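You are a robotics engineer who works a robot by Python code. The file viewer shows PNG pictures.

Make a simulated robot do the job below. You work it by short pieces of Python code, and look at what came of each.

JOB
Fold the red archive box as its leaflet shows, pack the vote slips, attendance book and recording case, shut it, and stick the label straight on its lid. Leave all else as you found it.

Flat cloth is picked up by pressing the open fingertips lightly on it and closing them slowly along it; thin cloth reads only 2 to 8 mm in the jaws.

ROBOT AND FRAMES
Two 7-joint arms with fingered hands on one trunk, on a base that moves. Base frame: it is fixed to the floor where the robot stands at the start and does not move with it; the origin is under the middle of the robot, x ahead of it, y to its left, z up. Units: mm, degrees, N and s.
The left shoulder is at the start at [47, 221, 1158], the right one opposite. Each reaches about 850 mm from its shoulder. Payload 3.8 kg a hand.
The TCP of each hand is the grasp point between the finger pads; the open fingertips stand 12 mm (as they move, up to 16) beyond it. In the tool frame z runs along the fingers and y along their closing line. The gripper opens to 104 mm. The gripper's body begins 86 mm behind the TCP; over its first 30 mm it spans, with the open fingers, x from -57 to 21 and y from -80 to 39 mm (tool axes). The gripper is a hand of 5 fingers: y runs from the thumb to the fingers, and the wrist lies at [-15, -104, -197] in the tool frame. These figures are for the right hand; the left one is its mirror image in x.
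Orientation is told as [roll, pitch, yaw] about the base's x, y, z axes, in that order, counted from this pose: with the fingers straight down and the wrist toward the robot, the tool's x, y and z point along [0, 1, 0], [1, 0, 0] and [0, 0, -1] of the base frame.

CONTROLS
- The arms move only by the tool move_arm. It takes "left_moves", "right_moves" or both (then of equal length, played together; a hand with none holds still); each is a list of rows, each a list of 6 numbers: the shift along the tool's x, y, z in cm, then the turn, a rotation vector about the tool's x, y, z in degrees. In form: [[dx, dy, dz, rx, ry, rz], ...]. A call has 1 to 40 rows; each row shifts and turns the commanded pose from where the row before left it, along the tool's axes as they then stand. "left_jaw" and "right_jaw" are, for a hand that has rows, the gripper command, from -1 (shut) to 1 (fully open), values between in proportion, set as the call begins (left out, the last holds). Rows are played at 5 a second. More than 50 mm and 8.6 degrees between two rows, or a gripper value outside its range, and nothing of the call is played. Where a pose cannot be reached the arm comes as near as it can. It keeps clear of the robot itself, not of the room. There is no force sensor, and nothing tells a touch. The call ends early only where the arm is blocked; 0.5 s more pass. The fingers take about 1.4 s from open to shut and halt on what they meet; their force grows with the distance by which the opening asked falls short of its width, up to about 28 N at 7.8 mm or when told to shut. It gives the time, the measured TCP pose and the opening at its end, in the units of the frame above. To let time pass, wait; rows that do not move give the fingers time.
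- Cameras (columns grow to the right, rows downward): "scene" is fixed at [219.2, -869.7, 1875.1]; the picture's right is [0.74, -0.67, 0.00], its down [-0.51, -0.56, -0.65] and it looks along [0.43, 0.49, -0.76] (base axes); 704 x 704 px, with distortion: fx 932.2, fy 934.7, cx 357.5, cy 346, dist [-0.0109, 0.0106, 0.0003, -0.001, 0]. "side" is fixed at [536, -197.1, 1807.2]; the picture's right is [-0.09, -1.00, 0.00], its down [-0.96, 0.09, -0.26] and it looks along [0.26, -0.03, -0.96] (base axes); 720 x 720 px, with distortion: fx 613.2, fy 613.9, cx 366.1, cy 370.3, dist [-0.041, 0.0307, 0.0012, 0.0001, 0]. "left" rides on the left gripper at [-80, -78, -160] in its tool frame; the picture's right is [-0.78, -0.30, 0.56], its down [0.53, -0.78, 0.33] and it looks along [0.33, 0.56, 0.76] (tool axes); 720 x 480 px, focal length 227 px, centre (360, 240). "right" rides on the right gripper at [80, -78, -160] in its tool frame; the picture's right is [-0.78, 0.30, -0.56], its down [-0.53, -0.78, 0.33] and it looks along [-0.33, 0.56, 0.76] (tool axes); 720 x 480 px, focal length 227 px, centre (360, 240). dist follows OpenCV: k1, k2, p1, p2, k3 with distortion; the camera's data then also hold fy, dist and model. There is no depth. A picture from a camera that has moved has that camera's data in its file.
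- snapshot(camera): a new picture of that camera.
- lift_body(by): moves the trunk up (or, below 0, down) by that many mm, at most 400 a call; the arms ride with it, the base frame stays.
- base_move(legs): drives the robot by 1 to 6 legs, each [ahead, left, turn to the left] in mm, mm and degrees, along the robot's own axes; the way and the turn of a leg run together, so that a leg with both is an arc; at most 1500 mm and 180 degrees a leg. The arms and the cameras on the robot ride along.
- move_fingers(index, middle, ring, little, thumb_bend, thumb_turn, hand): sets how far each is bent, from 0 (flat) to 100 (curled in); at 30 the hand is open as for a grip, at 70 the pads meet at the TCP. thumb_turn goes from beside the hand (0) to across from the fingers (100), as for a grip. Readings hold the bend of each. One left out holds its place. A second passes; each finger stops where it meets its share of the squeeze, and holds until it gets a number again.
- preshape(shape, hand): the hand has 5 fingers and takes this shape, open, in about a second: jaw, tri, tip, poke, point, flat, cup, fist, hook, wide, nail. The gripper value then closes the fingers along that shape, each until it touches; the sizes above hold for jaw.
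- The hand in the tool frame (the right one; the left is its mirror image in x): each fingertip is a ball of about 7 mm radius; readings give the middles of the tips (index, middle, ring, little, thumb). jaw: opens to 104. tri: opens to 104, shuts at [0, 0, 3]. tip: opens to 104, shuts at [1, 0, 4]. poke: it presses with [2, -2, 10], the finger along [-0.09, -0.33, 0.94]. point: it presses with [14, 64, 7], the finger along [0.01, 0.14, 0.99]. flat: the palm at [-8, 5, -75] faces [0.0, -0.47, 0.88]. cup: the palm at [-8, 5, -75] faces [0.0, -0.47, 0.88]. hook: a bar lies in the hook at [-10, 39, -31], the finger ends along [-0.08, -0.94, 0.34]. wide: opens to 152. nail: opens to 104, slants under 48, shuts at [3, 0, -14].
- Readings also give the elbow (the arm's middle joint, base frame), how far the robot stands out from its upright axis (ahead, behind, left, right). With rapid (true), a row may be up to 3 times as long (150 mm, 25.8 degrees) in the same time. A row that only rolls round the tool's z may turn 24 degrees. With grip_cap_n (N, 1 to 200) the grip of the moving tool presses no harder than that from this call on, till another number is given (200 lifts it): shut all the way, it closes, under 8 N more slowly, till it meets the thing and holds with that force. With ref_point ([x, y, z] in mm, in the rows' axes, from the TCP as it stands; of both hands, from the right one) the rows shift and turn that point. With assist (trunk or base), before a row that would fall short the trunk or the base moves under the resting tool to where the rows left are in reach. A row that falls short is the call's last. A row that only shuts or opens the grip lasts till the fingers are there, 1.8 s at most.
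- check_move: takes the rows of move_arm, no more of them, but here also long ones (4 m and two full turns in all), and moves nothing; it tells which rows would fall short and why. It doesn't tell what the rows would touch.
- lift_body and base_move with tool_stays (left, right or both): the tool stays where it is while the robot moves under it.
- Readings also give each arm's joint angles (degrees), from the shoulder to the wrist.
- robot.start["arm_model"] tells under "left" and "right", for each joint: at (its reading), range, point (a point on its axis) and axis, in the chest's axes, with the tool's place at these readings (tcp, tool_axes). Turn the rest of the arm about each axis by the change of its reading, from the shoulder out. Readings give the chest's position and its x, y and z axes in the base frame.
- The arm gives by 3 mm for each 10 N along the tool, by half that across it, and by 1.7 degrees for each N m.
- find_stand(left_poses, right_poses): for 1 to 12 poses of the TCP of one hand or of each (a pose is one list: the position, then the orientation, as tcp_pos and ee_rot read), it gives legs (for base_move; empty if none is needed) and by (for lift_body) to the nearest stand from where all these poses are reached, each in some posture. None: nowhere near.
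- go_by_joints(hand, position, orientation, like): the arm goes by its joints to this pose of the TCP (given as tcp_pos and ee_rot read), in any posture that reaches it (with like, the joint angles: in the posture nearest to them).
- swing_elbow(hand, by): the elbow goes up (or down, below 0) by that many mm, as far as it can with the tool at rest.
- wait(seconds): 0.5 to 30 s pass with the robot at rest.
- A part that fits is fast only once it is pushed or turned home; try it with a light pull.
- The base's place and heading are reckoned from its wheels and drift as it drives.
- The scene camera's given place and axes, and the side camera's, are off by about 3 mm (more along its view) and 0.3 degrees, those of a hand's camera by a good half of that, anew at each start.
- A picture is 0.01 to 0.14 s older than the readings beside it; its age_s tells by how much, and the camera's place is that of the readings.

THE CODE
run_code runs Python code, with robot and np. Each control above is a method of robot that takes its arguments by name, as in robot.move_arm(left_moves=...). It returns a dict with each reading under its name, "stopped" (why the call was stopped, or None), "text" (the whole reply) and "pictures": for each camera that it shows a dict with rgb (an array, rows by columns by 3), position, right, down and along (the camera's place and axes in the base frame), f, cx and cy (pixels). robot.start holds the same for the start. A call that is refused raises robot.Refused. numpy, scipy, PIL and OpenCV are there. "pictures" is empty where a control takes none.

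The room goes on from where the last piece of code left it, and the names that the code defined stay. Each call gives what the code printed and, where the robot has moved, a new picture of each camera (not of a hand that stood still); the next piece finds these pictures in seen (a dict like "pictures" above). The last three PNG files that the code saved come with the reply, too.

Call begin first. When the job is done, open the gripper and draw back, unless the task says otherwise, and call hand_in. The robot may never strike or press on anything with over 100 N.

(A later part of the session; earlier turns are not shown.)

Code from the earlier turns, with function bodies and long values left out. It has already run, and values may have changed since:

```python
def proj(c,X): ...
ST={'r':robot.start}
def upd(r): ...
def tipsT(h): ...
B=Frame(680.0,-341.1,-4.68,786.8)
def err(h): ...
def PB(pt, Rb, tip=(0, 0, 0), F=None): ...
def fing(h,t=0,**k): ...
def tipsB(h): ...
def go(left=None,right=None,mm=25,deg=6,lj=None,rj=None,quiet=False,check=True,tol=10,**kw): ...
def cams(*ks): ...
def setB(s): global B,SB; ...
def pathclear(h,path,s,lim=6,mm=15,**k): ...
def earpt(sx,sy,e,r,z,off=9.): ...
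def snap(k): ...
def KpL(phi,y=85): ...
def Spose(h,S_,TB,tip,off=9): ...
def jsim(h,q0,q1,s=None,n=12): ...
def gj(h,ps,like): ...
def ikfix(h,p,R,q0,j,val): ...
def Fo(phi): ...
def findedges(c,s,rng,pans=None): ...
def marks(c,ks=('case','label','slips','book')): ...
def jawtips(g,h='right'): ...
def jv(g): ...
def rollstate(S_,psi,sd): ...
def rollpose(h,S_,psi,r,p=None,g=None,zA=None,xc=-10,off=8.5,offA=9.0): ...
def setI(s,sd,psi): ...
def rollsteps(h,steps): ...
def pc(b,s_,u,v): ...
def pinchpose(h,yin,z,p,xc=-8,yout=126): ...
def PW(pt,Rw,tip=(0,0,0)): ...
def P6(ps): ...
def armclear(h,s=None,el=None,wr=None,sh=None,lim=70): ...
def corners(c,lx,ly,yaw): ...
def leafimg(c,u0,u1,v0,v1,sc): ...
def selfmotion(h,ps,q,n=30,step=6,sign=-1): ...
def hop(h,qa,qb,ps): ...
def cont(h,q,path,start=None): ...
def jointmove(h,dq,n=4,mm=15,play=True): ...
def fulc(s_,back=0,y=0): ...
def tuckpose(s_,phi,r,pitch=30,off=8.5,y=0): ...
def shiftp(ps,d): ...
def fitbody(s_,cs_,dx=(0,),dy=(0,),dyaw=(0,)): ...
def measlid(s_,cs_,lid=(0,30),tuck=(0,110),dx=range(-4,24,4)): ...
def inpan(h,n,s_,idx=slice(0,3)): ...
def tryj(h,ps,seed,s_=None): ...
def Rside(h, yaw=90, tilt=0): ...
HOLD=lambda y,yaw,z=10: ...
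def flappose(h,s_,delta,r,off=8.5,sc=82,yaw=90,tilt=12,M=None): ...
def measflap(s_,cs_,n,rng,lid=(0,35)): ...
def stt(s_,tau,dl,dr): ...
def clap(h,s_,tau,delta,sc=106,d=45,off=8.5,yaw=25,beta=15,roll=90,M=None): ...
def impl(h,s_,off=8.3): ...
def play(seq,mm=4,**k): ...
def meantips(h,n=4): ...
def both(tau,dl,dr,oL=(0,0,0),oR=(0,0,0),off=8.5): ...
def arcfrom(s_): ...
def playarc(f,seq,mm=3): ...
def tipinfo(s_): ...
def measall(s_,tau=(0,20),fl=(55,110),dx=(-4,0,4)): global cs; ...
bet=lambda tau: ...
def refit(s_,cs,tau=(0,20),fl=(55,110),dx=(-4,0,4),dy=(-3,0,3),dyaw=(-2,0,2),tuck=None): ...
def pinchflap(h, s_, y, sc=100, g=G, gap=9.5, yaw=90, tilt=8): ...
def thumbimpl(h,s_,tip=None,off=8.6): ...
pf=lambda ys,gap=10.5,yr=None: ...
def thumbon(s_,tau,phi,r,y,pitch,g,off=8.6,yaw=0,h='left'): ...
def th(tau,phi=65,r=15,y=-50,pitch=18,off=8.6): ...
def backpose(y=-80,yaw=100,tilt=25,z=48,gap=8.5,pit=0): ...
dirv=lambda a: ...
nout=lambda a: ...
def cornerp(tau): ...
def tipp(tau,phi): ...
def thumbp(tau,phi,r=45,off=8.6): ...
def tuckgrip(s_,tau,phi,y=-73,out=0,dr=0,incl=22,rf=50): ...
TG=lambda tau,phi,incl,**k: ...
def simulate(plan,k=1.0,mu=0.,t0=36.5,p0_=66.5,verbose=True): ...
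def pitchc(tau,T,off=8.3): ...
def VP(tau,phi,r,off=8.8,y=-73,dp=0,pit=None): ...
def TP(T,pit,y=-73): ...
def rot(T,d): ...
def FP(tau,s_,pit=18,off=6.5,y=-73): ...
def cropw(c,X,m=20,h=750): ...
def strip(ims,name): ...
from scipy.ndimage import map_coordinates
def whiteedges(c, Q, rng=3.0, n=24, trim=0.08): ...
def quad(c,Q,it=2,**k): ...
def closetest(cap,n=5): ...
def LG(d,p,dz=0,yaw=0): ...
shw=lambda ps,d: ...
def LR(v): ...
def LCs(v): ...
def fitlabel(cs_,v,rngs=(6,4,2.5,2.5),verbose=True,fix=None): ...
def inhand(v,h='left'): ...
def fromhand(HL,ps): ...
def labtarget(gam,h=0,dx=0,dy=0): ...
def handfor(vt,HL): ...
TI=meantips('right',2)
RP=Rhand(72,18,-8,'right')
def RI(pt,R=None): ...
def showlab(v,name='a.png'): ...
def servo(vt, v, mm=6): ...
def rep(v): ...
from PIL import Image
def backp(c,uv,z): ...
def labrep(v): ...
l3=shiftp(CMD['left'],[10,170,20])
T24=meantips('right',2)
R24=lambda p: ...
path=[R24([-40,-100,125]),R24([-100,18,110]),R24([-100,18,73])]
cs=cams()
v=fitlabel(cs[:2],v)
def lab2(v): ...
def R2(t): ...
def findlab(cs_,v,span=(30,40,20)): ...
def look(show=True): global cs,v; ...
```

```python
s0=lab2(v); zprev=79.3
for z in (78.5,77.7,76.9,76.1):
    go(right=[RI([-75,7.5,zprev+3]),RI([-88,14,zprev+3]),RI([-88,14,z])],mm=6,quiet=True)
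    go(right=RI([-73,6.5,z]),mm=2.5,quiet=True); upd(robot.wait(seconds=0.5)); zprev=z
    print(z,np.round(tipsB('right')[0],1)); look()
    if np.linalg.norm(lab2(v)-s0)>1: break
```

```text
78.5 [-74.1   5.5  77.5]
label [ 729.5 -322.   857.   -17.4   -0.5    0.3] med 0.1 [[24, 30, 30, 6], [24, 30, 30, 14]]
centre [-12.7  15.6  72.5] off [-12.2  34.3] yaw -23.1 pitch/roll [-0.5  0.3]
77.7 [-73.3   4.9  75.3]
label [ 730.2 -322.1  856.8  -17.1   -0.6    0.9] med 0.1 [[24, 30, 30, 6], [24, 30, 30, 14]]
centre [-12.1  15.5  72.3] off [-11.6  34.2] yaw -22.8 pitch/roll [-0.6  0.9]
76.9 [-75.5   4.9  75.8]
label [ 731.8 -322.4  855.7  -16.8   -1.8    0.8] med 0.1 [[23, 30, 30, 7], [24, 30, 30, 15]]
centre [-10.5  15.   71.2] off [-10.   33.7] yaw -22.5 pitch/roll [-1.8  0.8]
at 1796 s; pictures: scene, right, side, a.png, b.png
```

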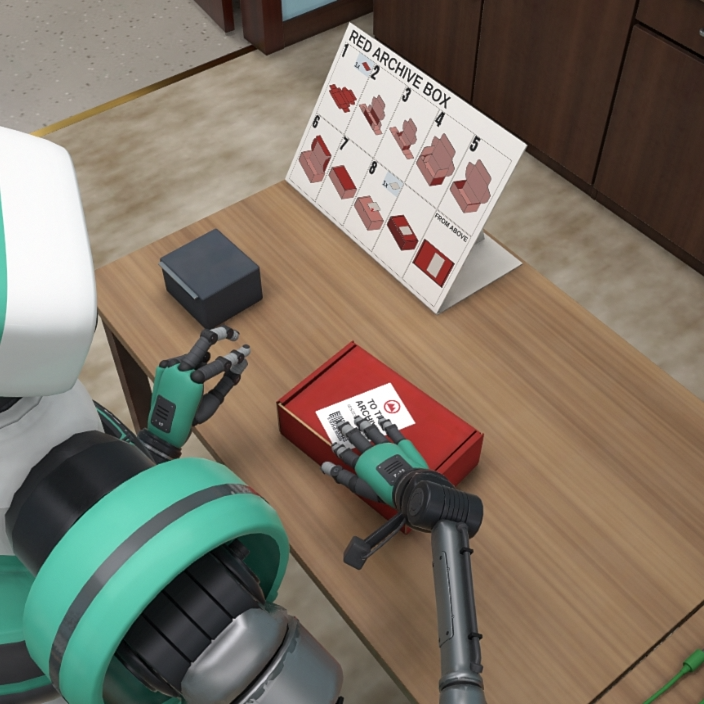

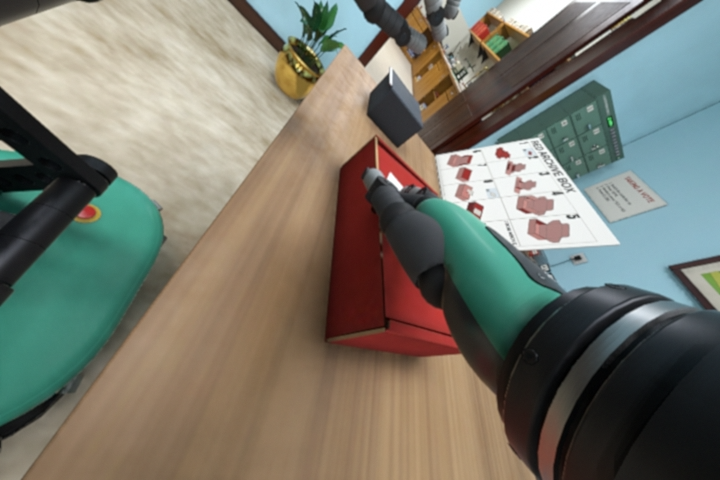

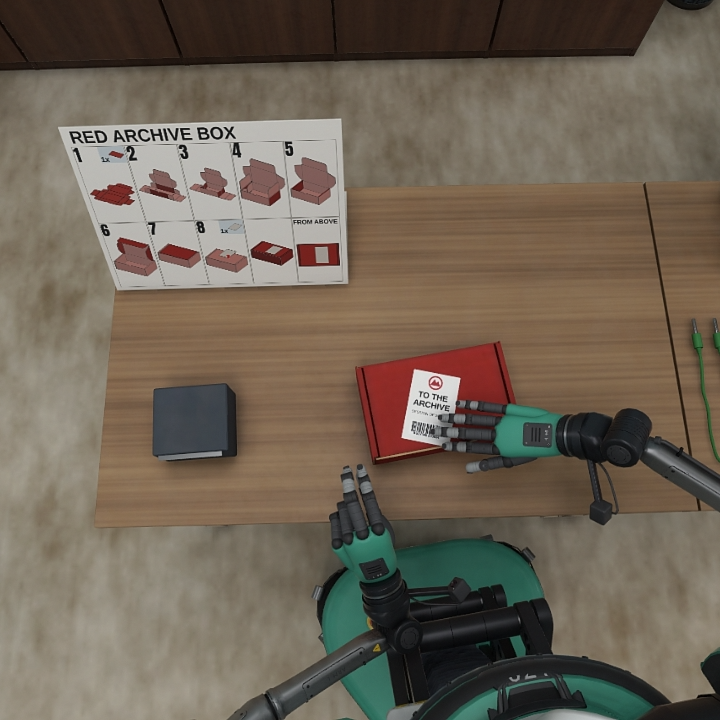

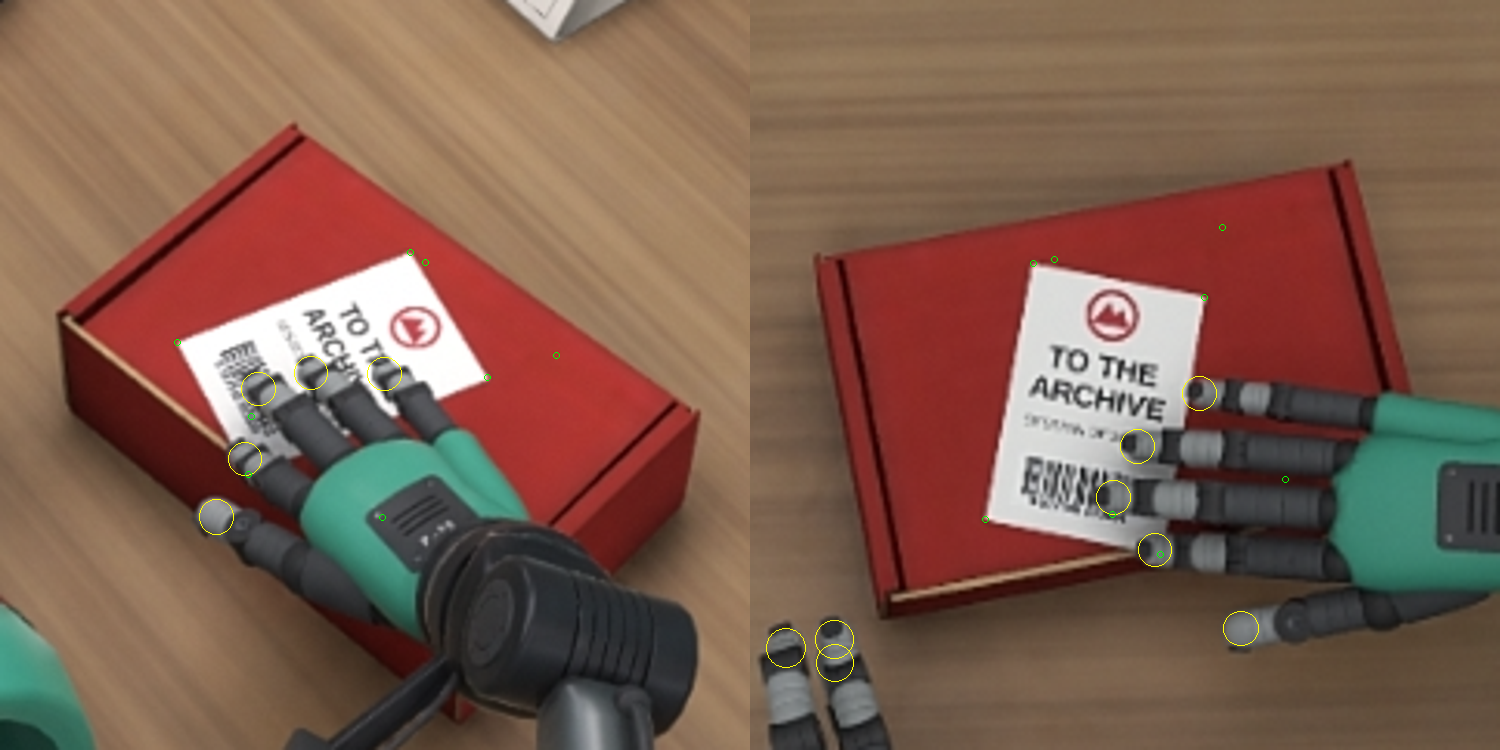

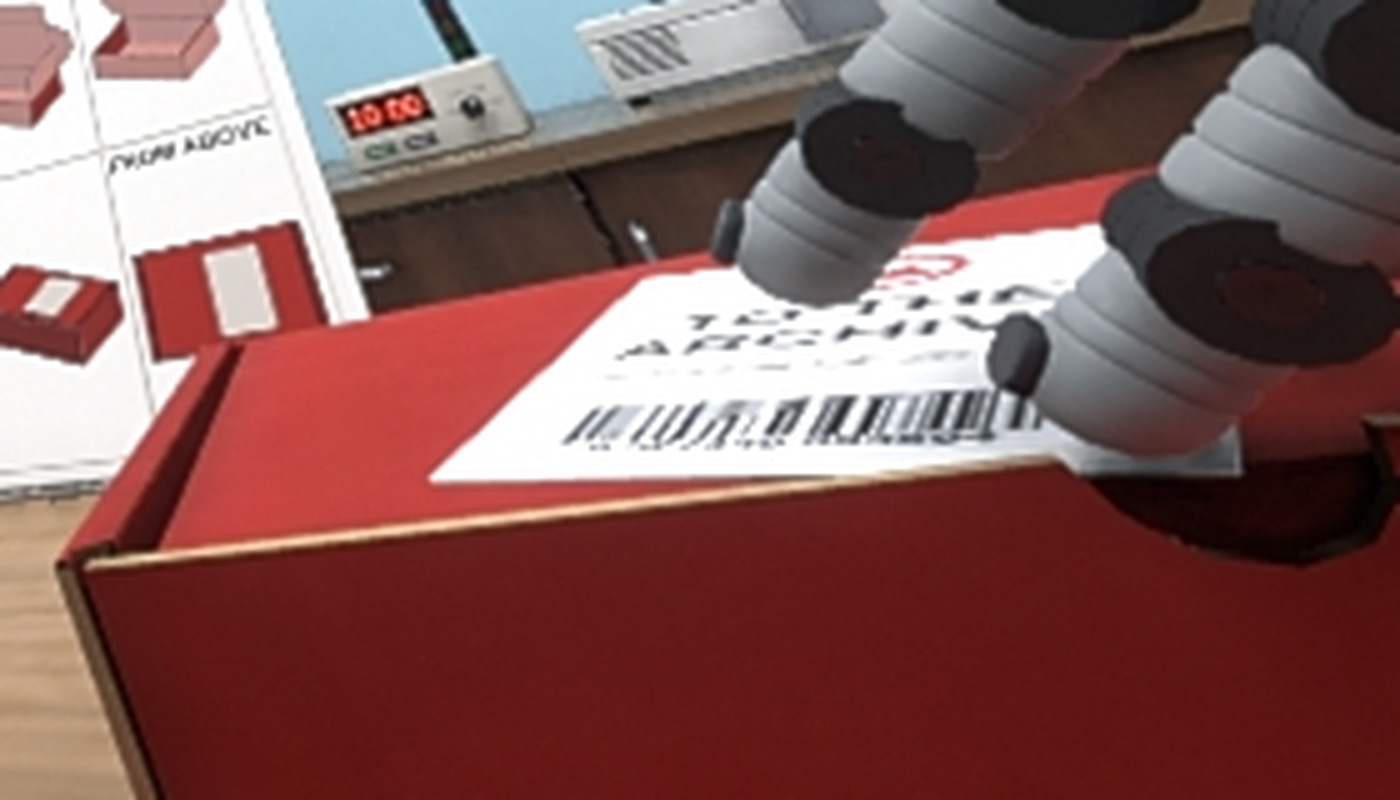

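```python
s0=lab2(v); zprev=76.9
for z in (74.4,73.7):
    go(right=[RI([-75,5.5,zprev+4]),RI([-88,6,zprev+4]),RI([-88,6,z])],mm=6,quiet=True)
    go(right=RI([-71,5,z]),mm=2.5,quiet=True); upd(robot.wait(seconds=0.5)); zprev=z
    print(z,np.round(tipsB('right')[0],1)); look()
    if np.linalg.norm(lab2(v)-s0)>2: break
```

```text
74.4 [-73.4   5.8  74.7]
label [ 734.3 -321.1  855.6  -16.    -1.8    1.1] med 0.1 [[24, 30, 30, 7], [24, 30, 30, 15]]
centre [-7.9 16.  71.1] off [-7.4 34.7] yaw -21.7 pitch/roll [-1.8  1.1]
at 1800 s; pictures: scene, side, a.png, b.png
```

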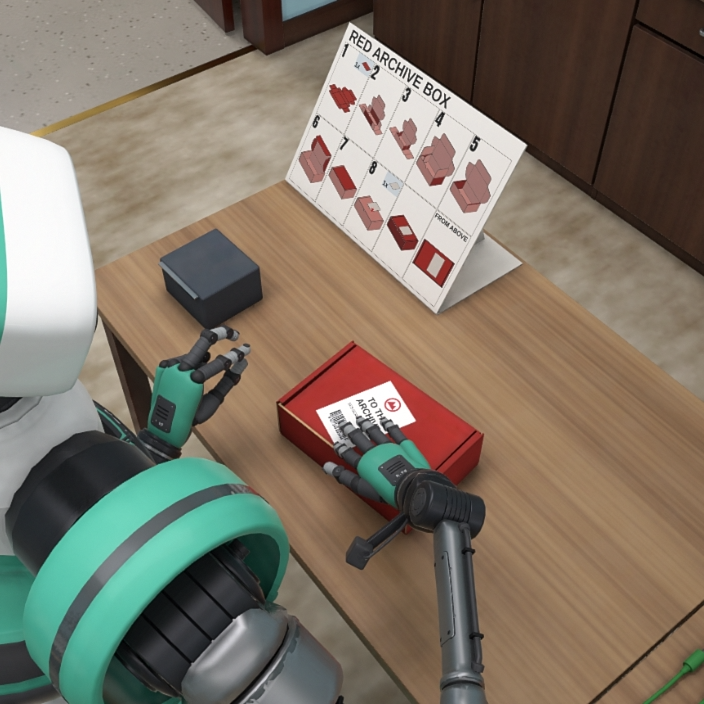

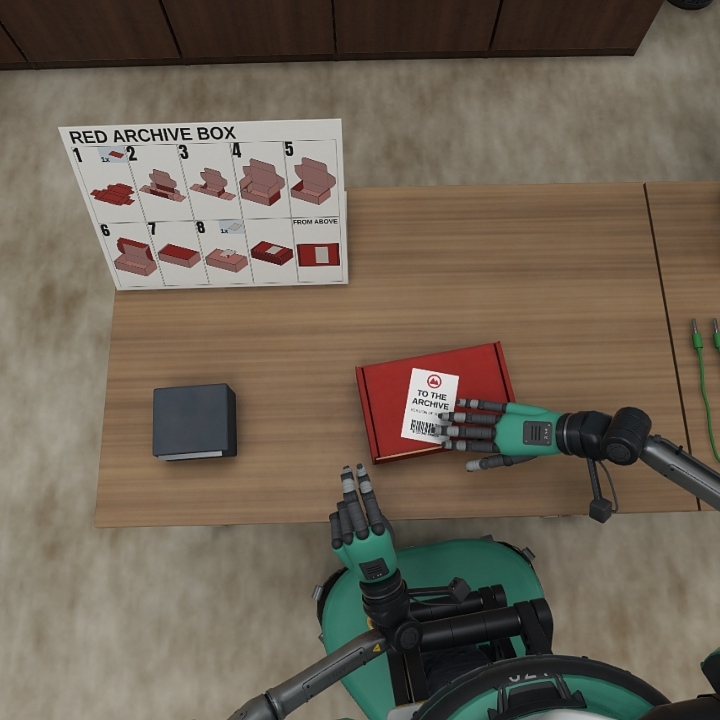

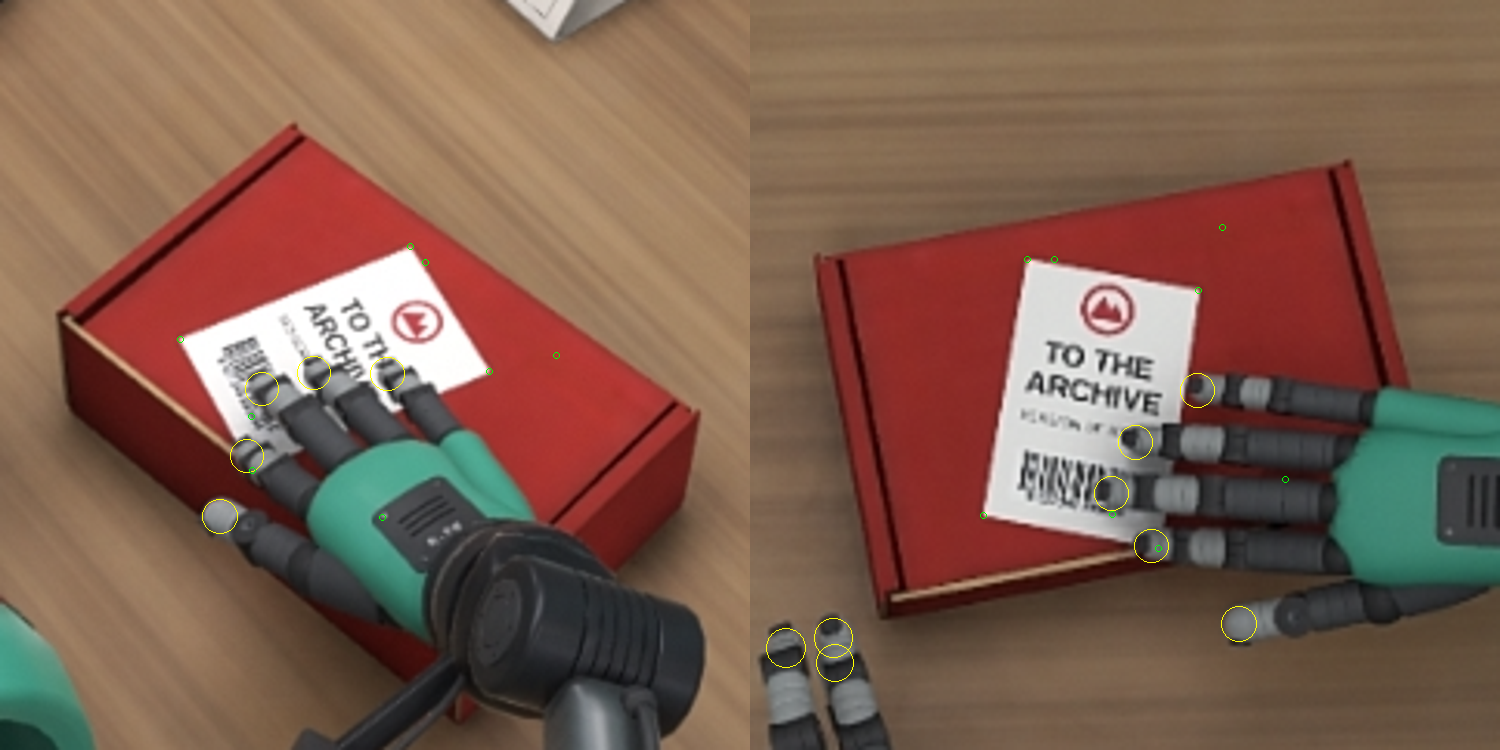

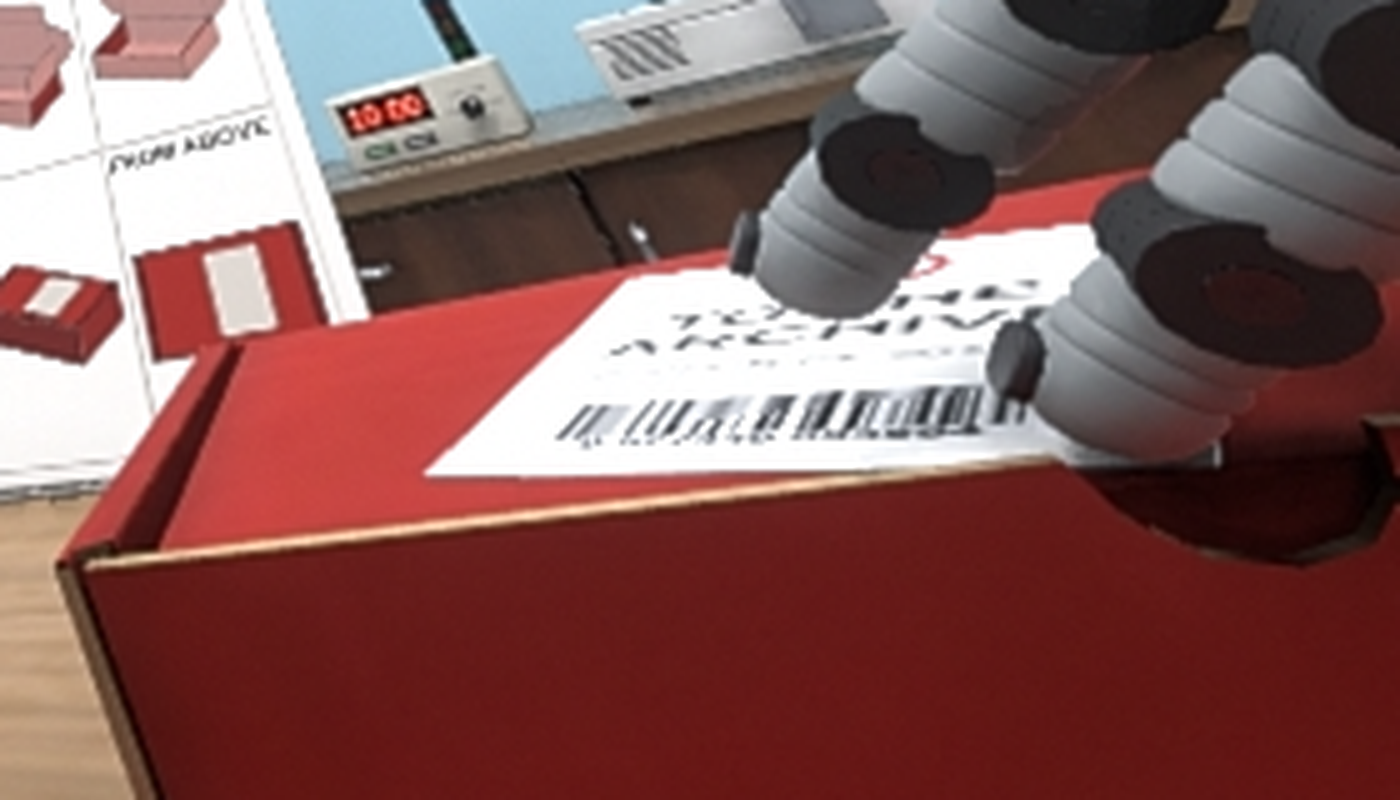

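```python
go(right=RI([-63,4,74.6]),mm=2.5,quiet=True); upd(robot.wait(seconds=0.5))
print(np.round(tipsB('right')[0],1),err('right')[0]); look()
```

```text
[-64.6   3.9  76.3] [-0.4 -0.8  0. ]
label [ 735.1 -320.5  856.   -15.9   -1.8    0.5] med 0.1 [[28, 30, 30, 5], [26, 30, 30, 13]]
centre [-7.  16.5 71.5] off [-6.5 35.2] yaw -21.6 pitch/roll [-1.8  0.5]
at 1802 s; pictures: scene, right, side, a.png, b.png
```

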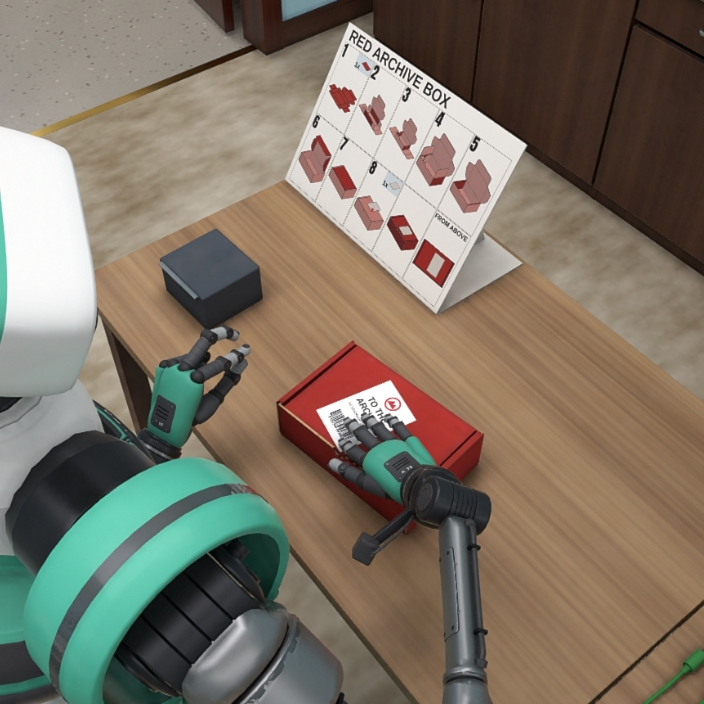

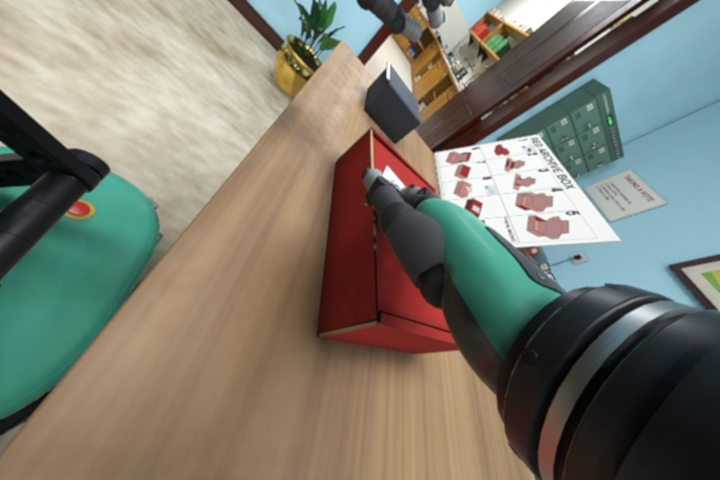

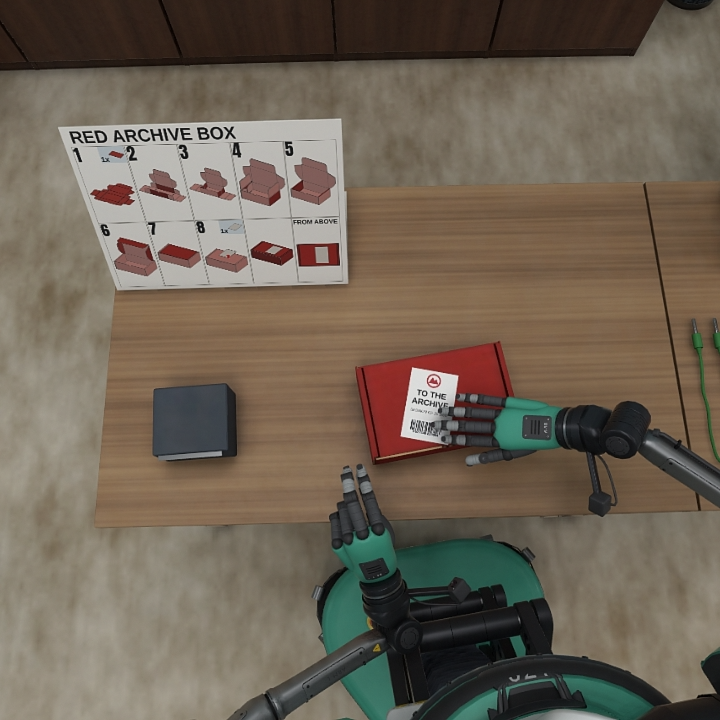

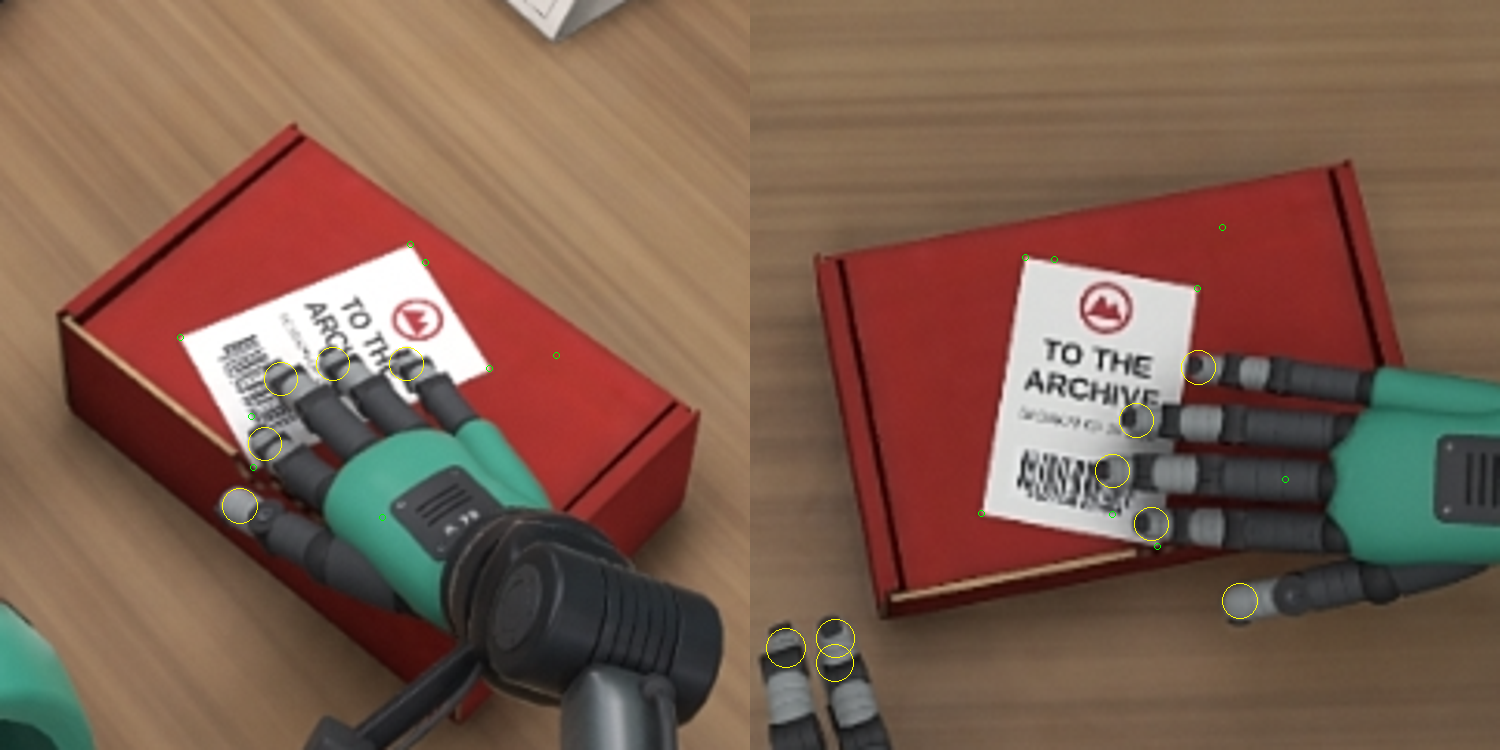

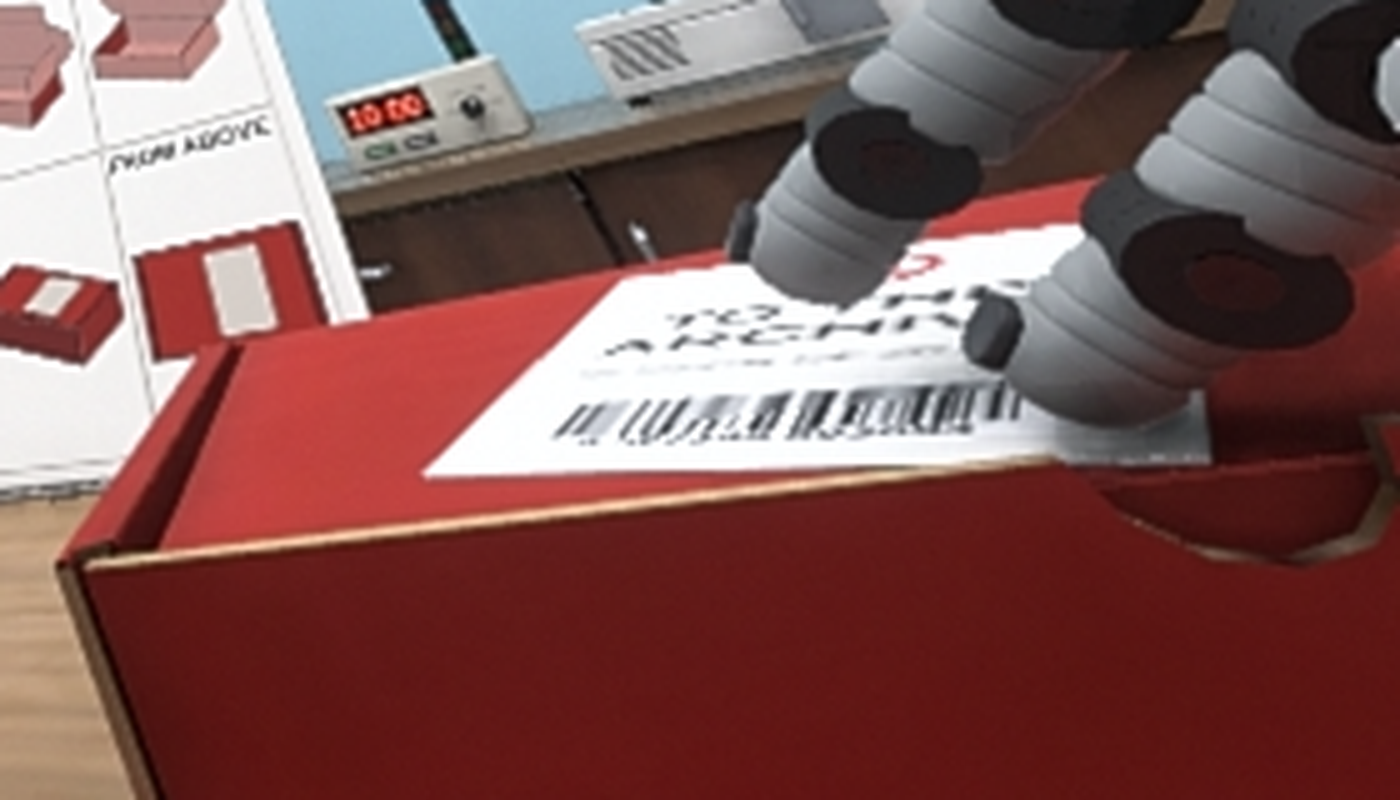

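```python
import cv2
go(right=[RI([-63,4,82]),RI([-64,45,86]),RI([-64,45,78.5])],mm=6,quiet=True); upd(robot.wait(seconds=0.5))
look(show=False)
def gray(c): return c['rgb'].astype(np.float32).mean(2)
def track(g0,g1,box):
    x0,y0,x1,y1=box; W=np.array([[1,0,x0],[0,1,y0]],np.float32)
    try:
        _,W=cv2.findTransformECC(g0[y0:y1,x0:x1].copy(),g1,W,cv2.MOTION_TRANSLATION,(3,100,1e-5),None,1)
    except cv2.error: return np.array([np.nan,np.nan])
    return W[:,2]-[x0,y0]
c0=snap('left'); uv=proj(c0,B.w([[-64,45,78.5]]))[0]; print(uv, np.linalg.norm(np.array(c0['position'])-B.w([-64,45,78.5])))
Image.fromarray(c0['rgb'][280:440,440:720]).resize((1400,800),Image.LANCZOS).save('b.png')
```

```text
label [ 735.2 -320.6  855.4  -15.8   -2.     1.1] med 0.1 [[8, 20, 30, 6], [3, 30, 30, 10]]
centre [-6.9 16.5 70.9] off [-6.4 35.2] yaw -21.5 pitch/roll [-2.   1.1]
[563.6 359.9] 210.7787443573515
at 1805 s; pictures: scene, right, side, b.png
```

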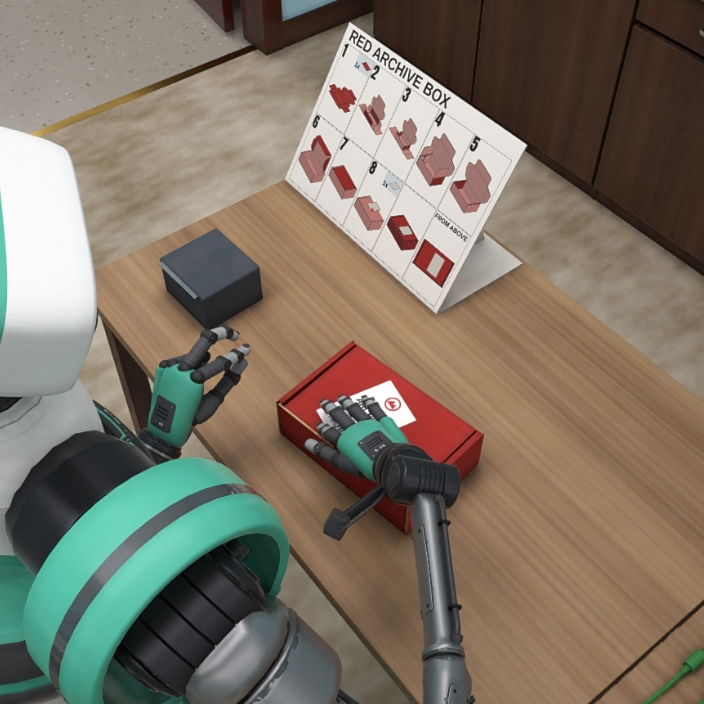

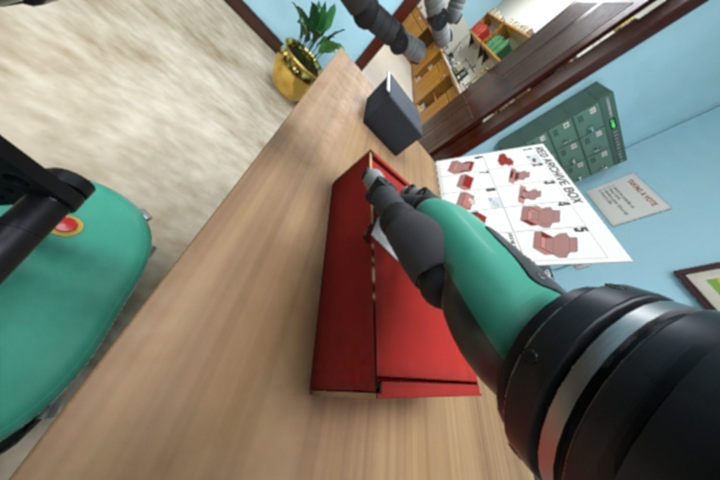

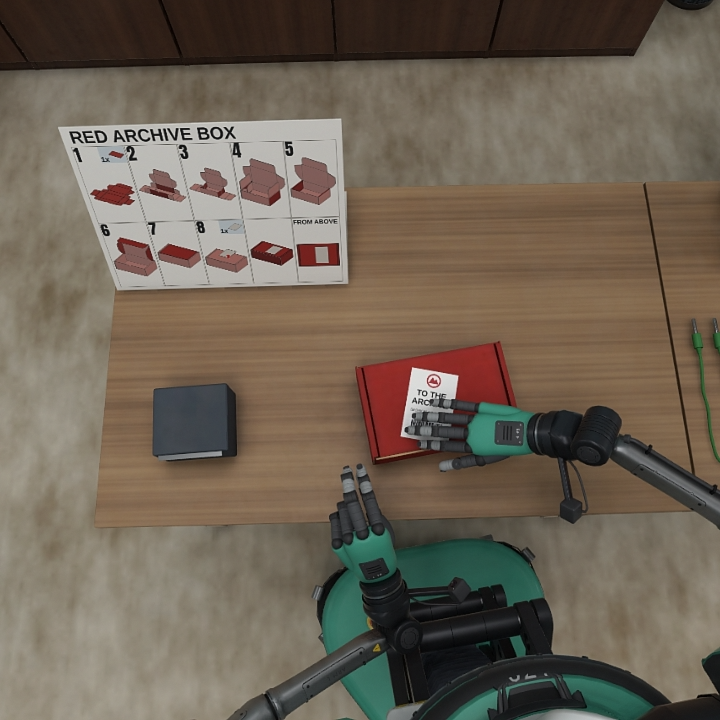

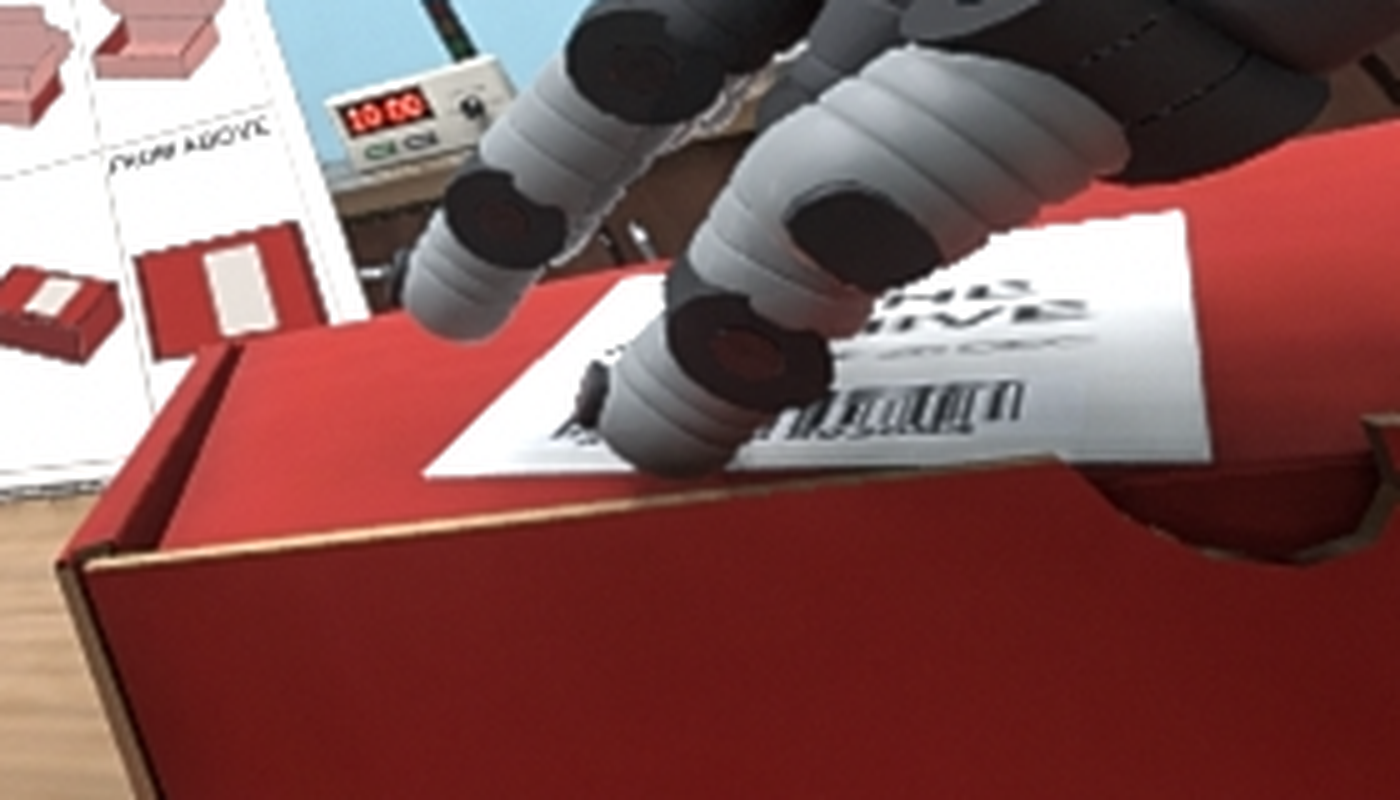

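```python
g0=gray(c0)
for z in (77.5,76.5,75.5,74.8,74.1,73.4,72.7):
    go(right=RI([-64,45,z]),mm=3,quiet=True); upd(robot.wait(seconds=0.5)); g1=gray(snap('left'))
    print(z,'index',np.round(track(g0,g1,(568,346,590,366)),2),'middle',np.round(track(g0,g1,(528,314,552,338)),2),'label',np.round(track(g0,g1,(520,362,545,379)),2),'box',np.round(track(g0,g1,(448,385,470,405)),2),np.round(tipsB('right')[0],1))
look()
```

```text
77.5 index [0.8 0.9] middle [0.5 0.6] label [0.1 0. ] box [0. 0.] [-64.   44.8  74.6]
76.5 index [1.8 3.1] middle [1.3 2.3] label [0.1 0. ] box [-0.  0.] [-63.9  44.3  72.9]
75.5 index [nan nan] middle [1.5 3.1] label [-0.  0.] box [0. 0.] [-65.   45.6  77.3]
74.8 index [-4.2  2.5] middle [2.5 4.9] label [ 0.1 -0. ] box [-0.  0.] [-63.3  47.4  74.2]
74.1 index [-3.2  3.2] middle [2.9 5.5] label [ 0. -0.] box [-0. -0.] [-63.1  47.5  74.8]
73.4 index [-1.8  4.6] middle [3.7 6.5] label [0. 0.] box [0. 0.] [-64.7  46.3  72.3]
72.7 index [-2.   6.2] middle [4.2 8. ] label [0.  0.1] box [0.1 0. ] [-64.8  46.6  73.1]
label [ 735.2 -320.6  855.5  -15.8   -1.9    1.1] med 0.1 [[7, 20, 30, 7], [4, 30, 30, 10]]
centre [-6.9 16.5 71. ] off [-6.4 35.2] yaw -21.5 pitch/roll [-1.9  1.1]
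at 1814 s; pictures: scene, right, side, a.png, b.png
```

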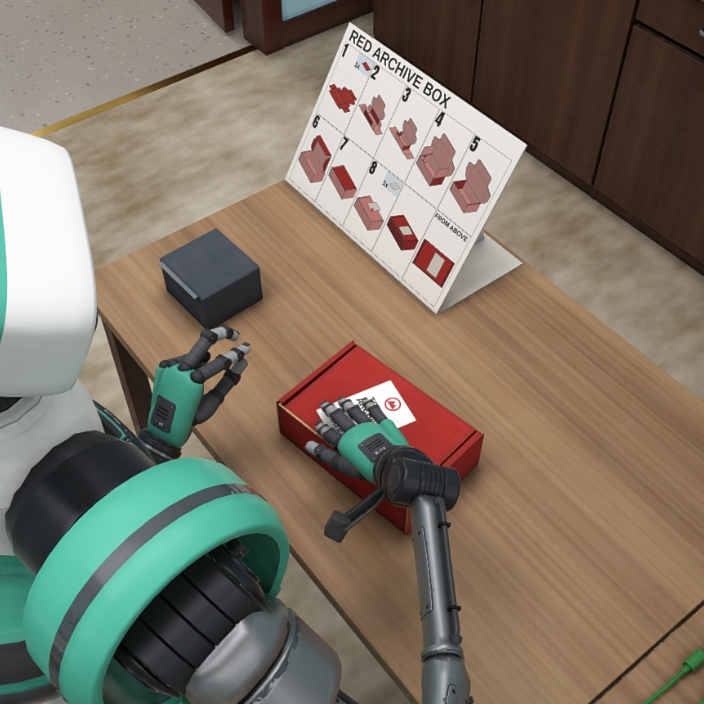

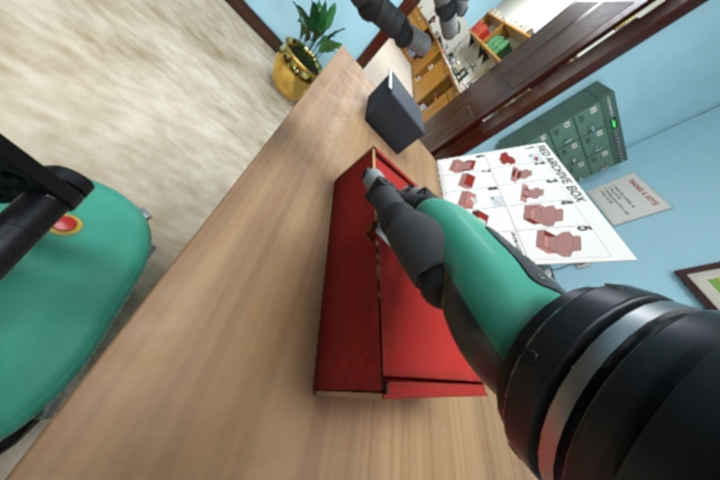

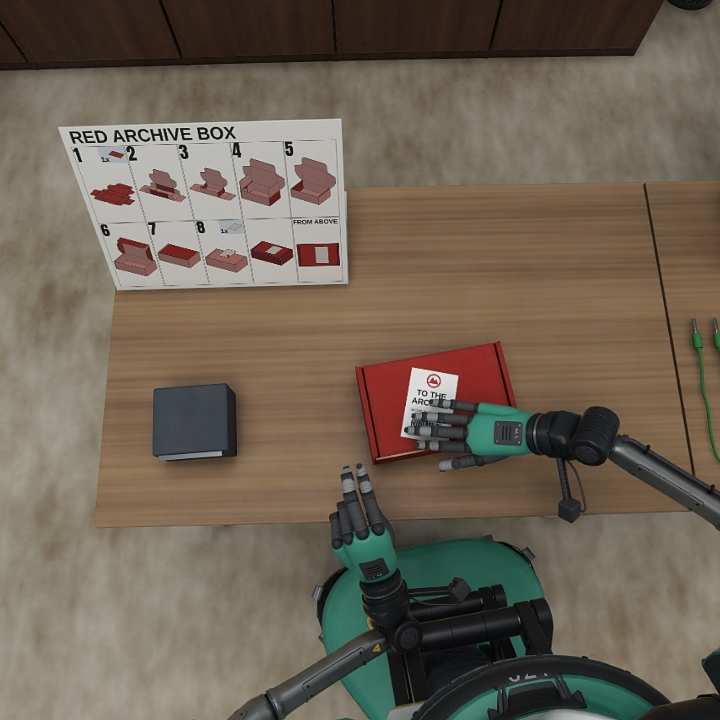

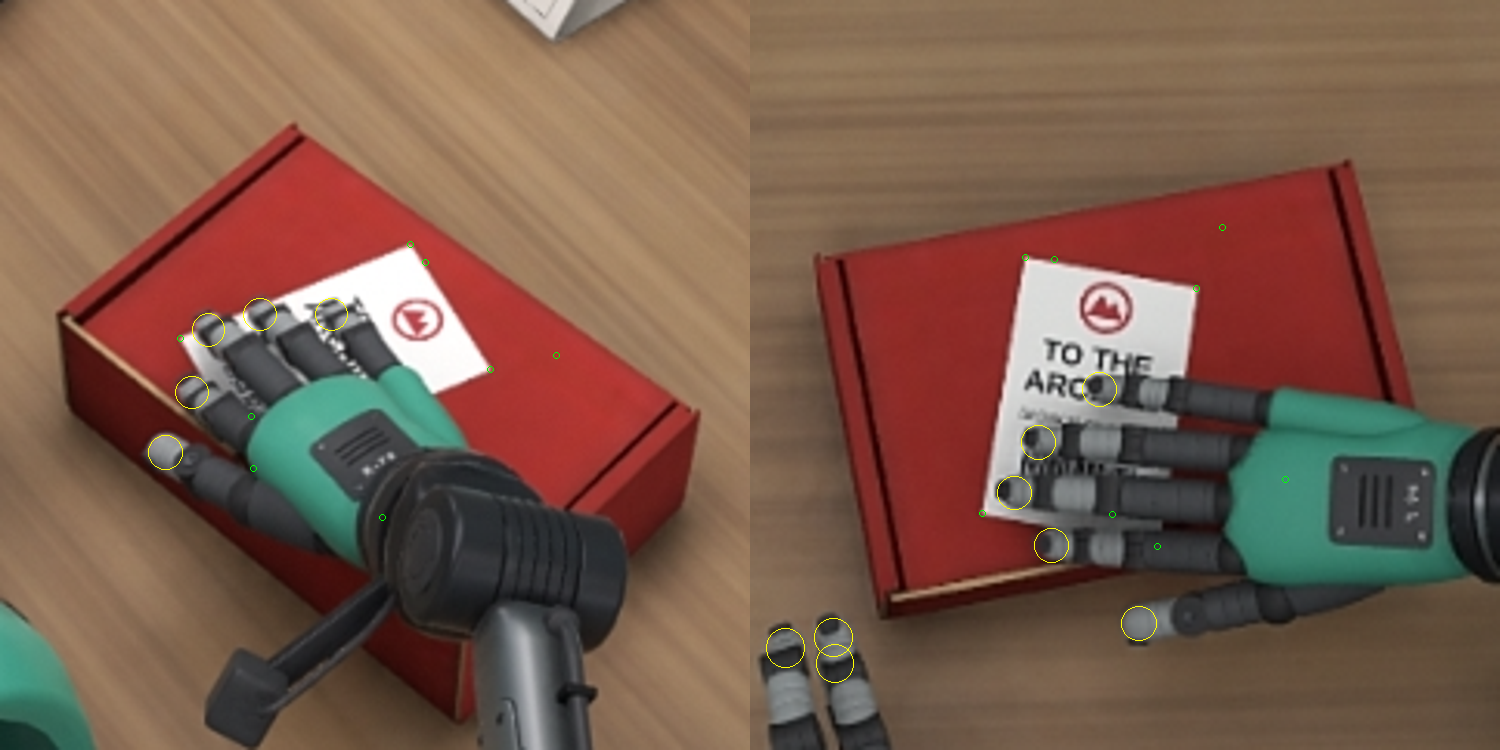

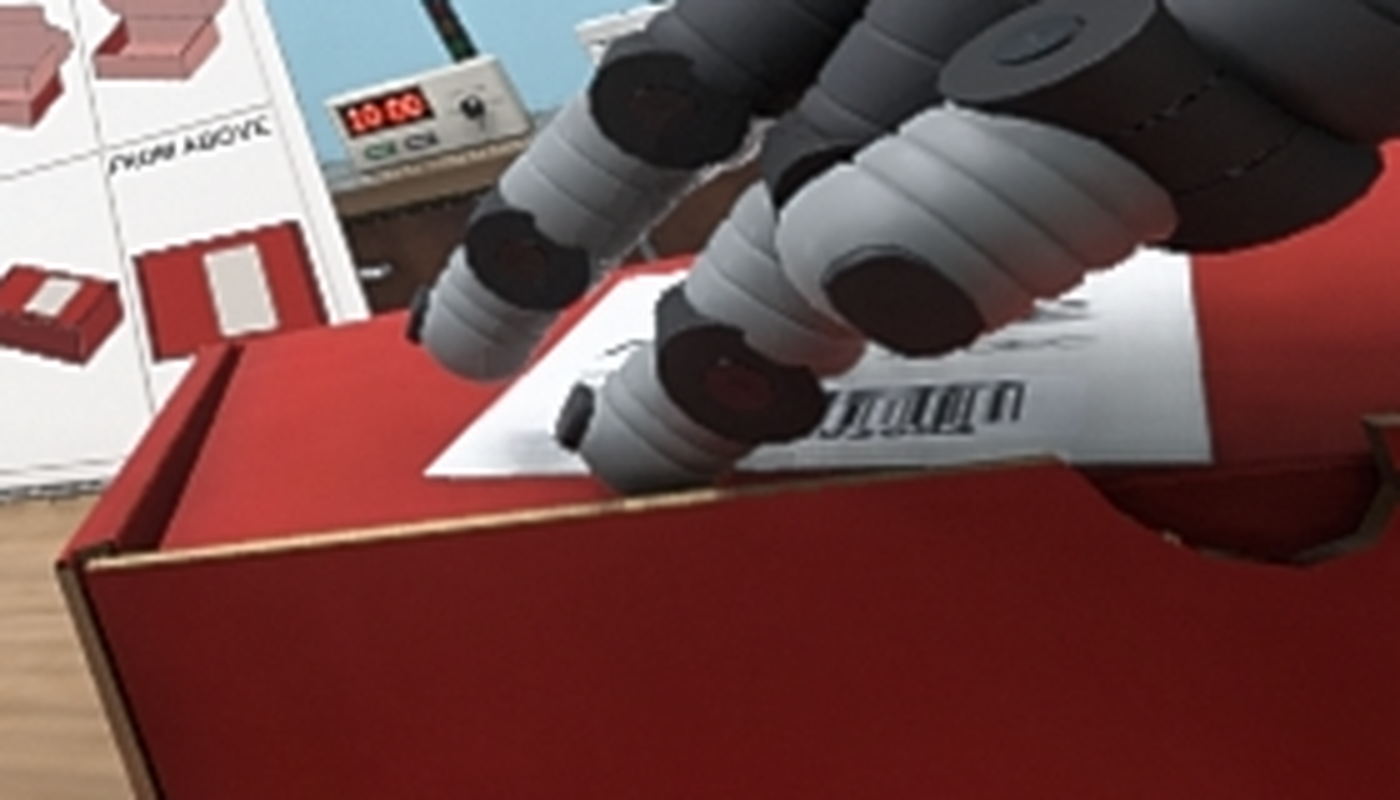

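```python
print(ST['r']['right_bend'],np.round(tipsT('right')[0],1),TI[0])
g0=gray(snap('left'))
for z in (72.1,71.5,70.9,70.3):
    go(right=RI([-64,45,z]),mm=3,quiet=True); upd(robot.wait(seconds=0.5)); g1=gray(snap('left'))
    print(z,'index tip',np.round(track(g0,g1,(548,356,562,372)),2),'joint',np.round(track(g0,g1,(570,344,600,366)),2),'middle',np.round(track(g0,g1,(532,320,556,342)),2),'label',np.round(track(g0,g1,(520,362,545,379)),2),ST['r']['right_bend'][0],np.round(tipsT('right')[0],1))
look()
```

```text
[8.0, 0.0, 0.0, 0.0, 70.0, 0.0] [ 10.1  87.3 -13.7] [  9.1  85.9 -13. ]
72.1 index tip [nan nan] joint [-5.8 -1.4] middle [-0.2  1.2] label [0.3 0.6] 5.0 [ 11.3  90.7 -16.9]
71.5 index tip [-2.4  0.5] joint [-4.  -0.6] middle [0.5 2. ] label [0.2 0.7] 7.0 [  9.4  88.3 -15.2]
70.9 index tip [2.7 2.4] joint [0.2 0. ] middle [-1.2 -0.6] label [0.1 0.8] 9.0 [  8.8  86.2 -13.2]
70.3 index tip [-0.8  2. ] joint [-1.4  1.6] middle [-0.1  2.2] label [0.4 0.3] 7.0 [ 10.4  88.2 -15.2]
label [ 735.3 -320.6  854.9  -15.8   -2.2    1.3] med 0.1 [[6, 19, 30, 7], [3, 30, 30, 10]]
centre [-6.9 16.5 70.4] off [-6.4 35.2] yaw -21.5 pitch/roll [-2.2  1.3]
at 1819 s; pictures: scene, side, a.png, b.png
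```

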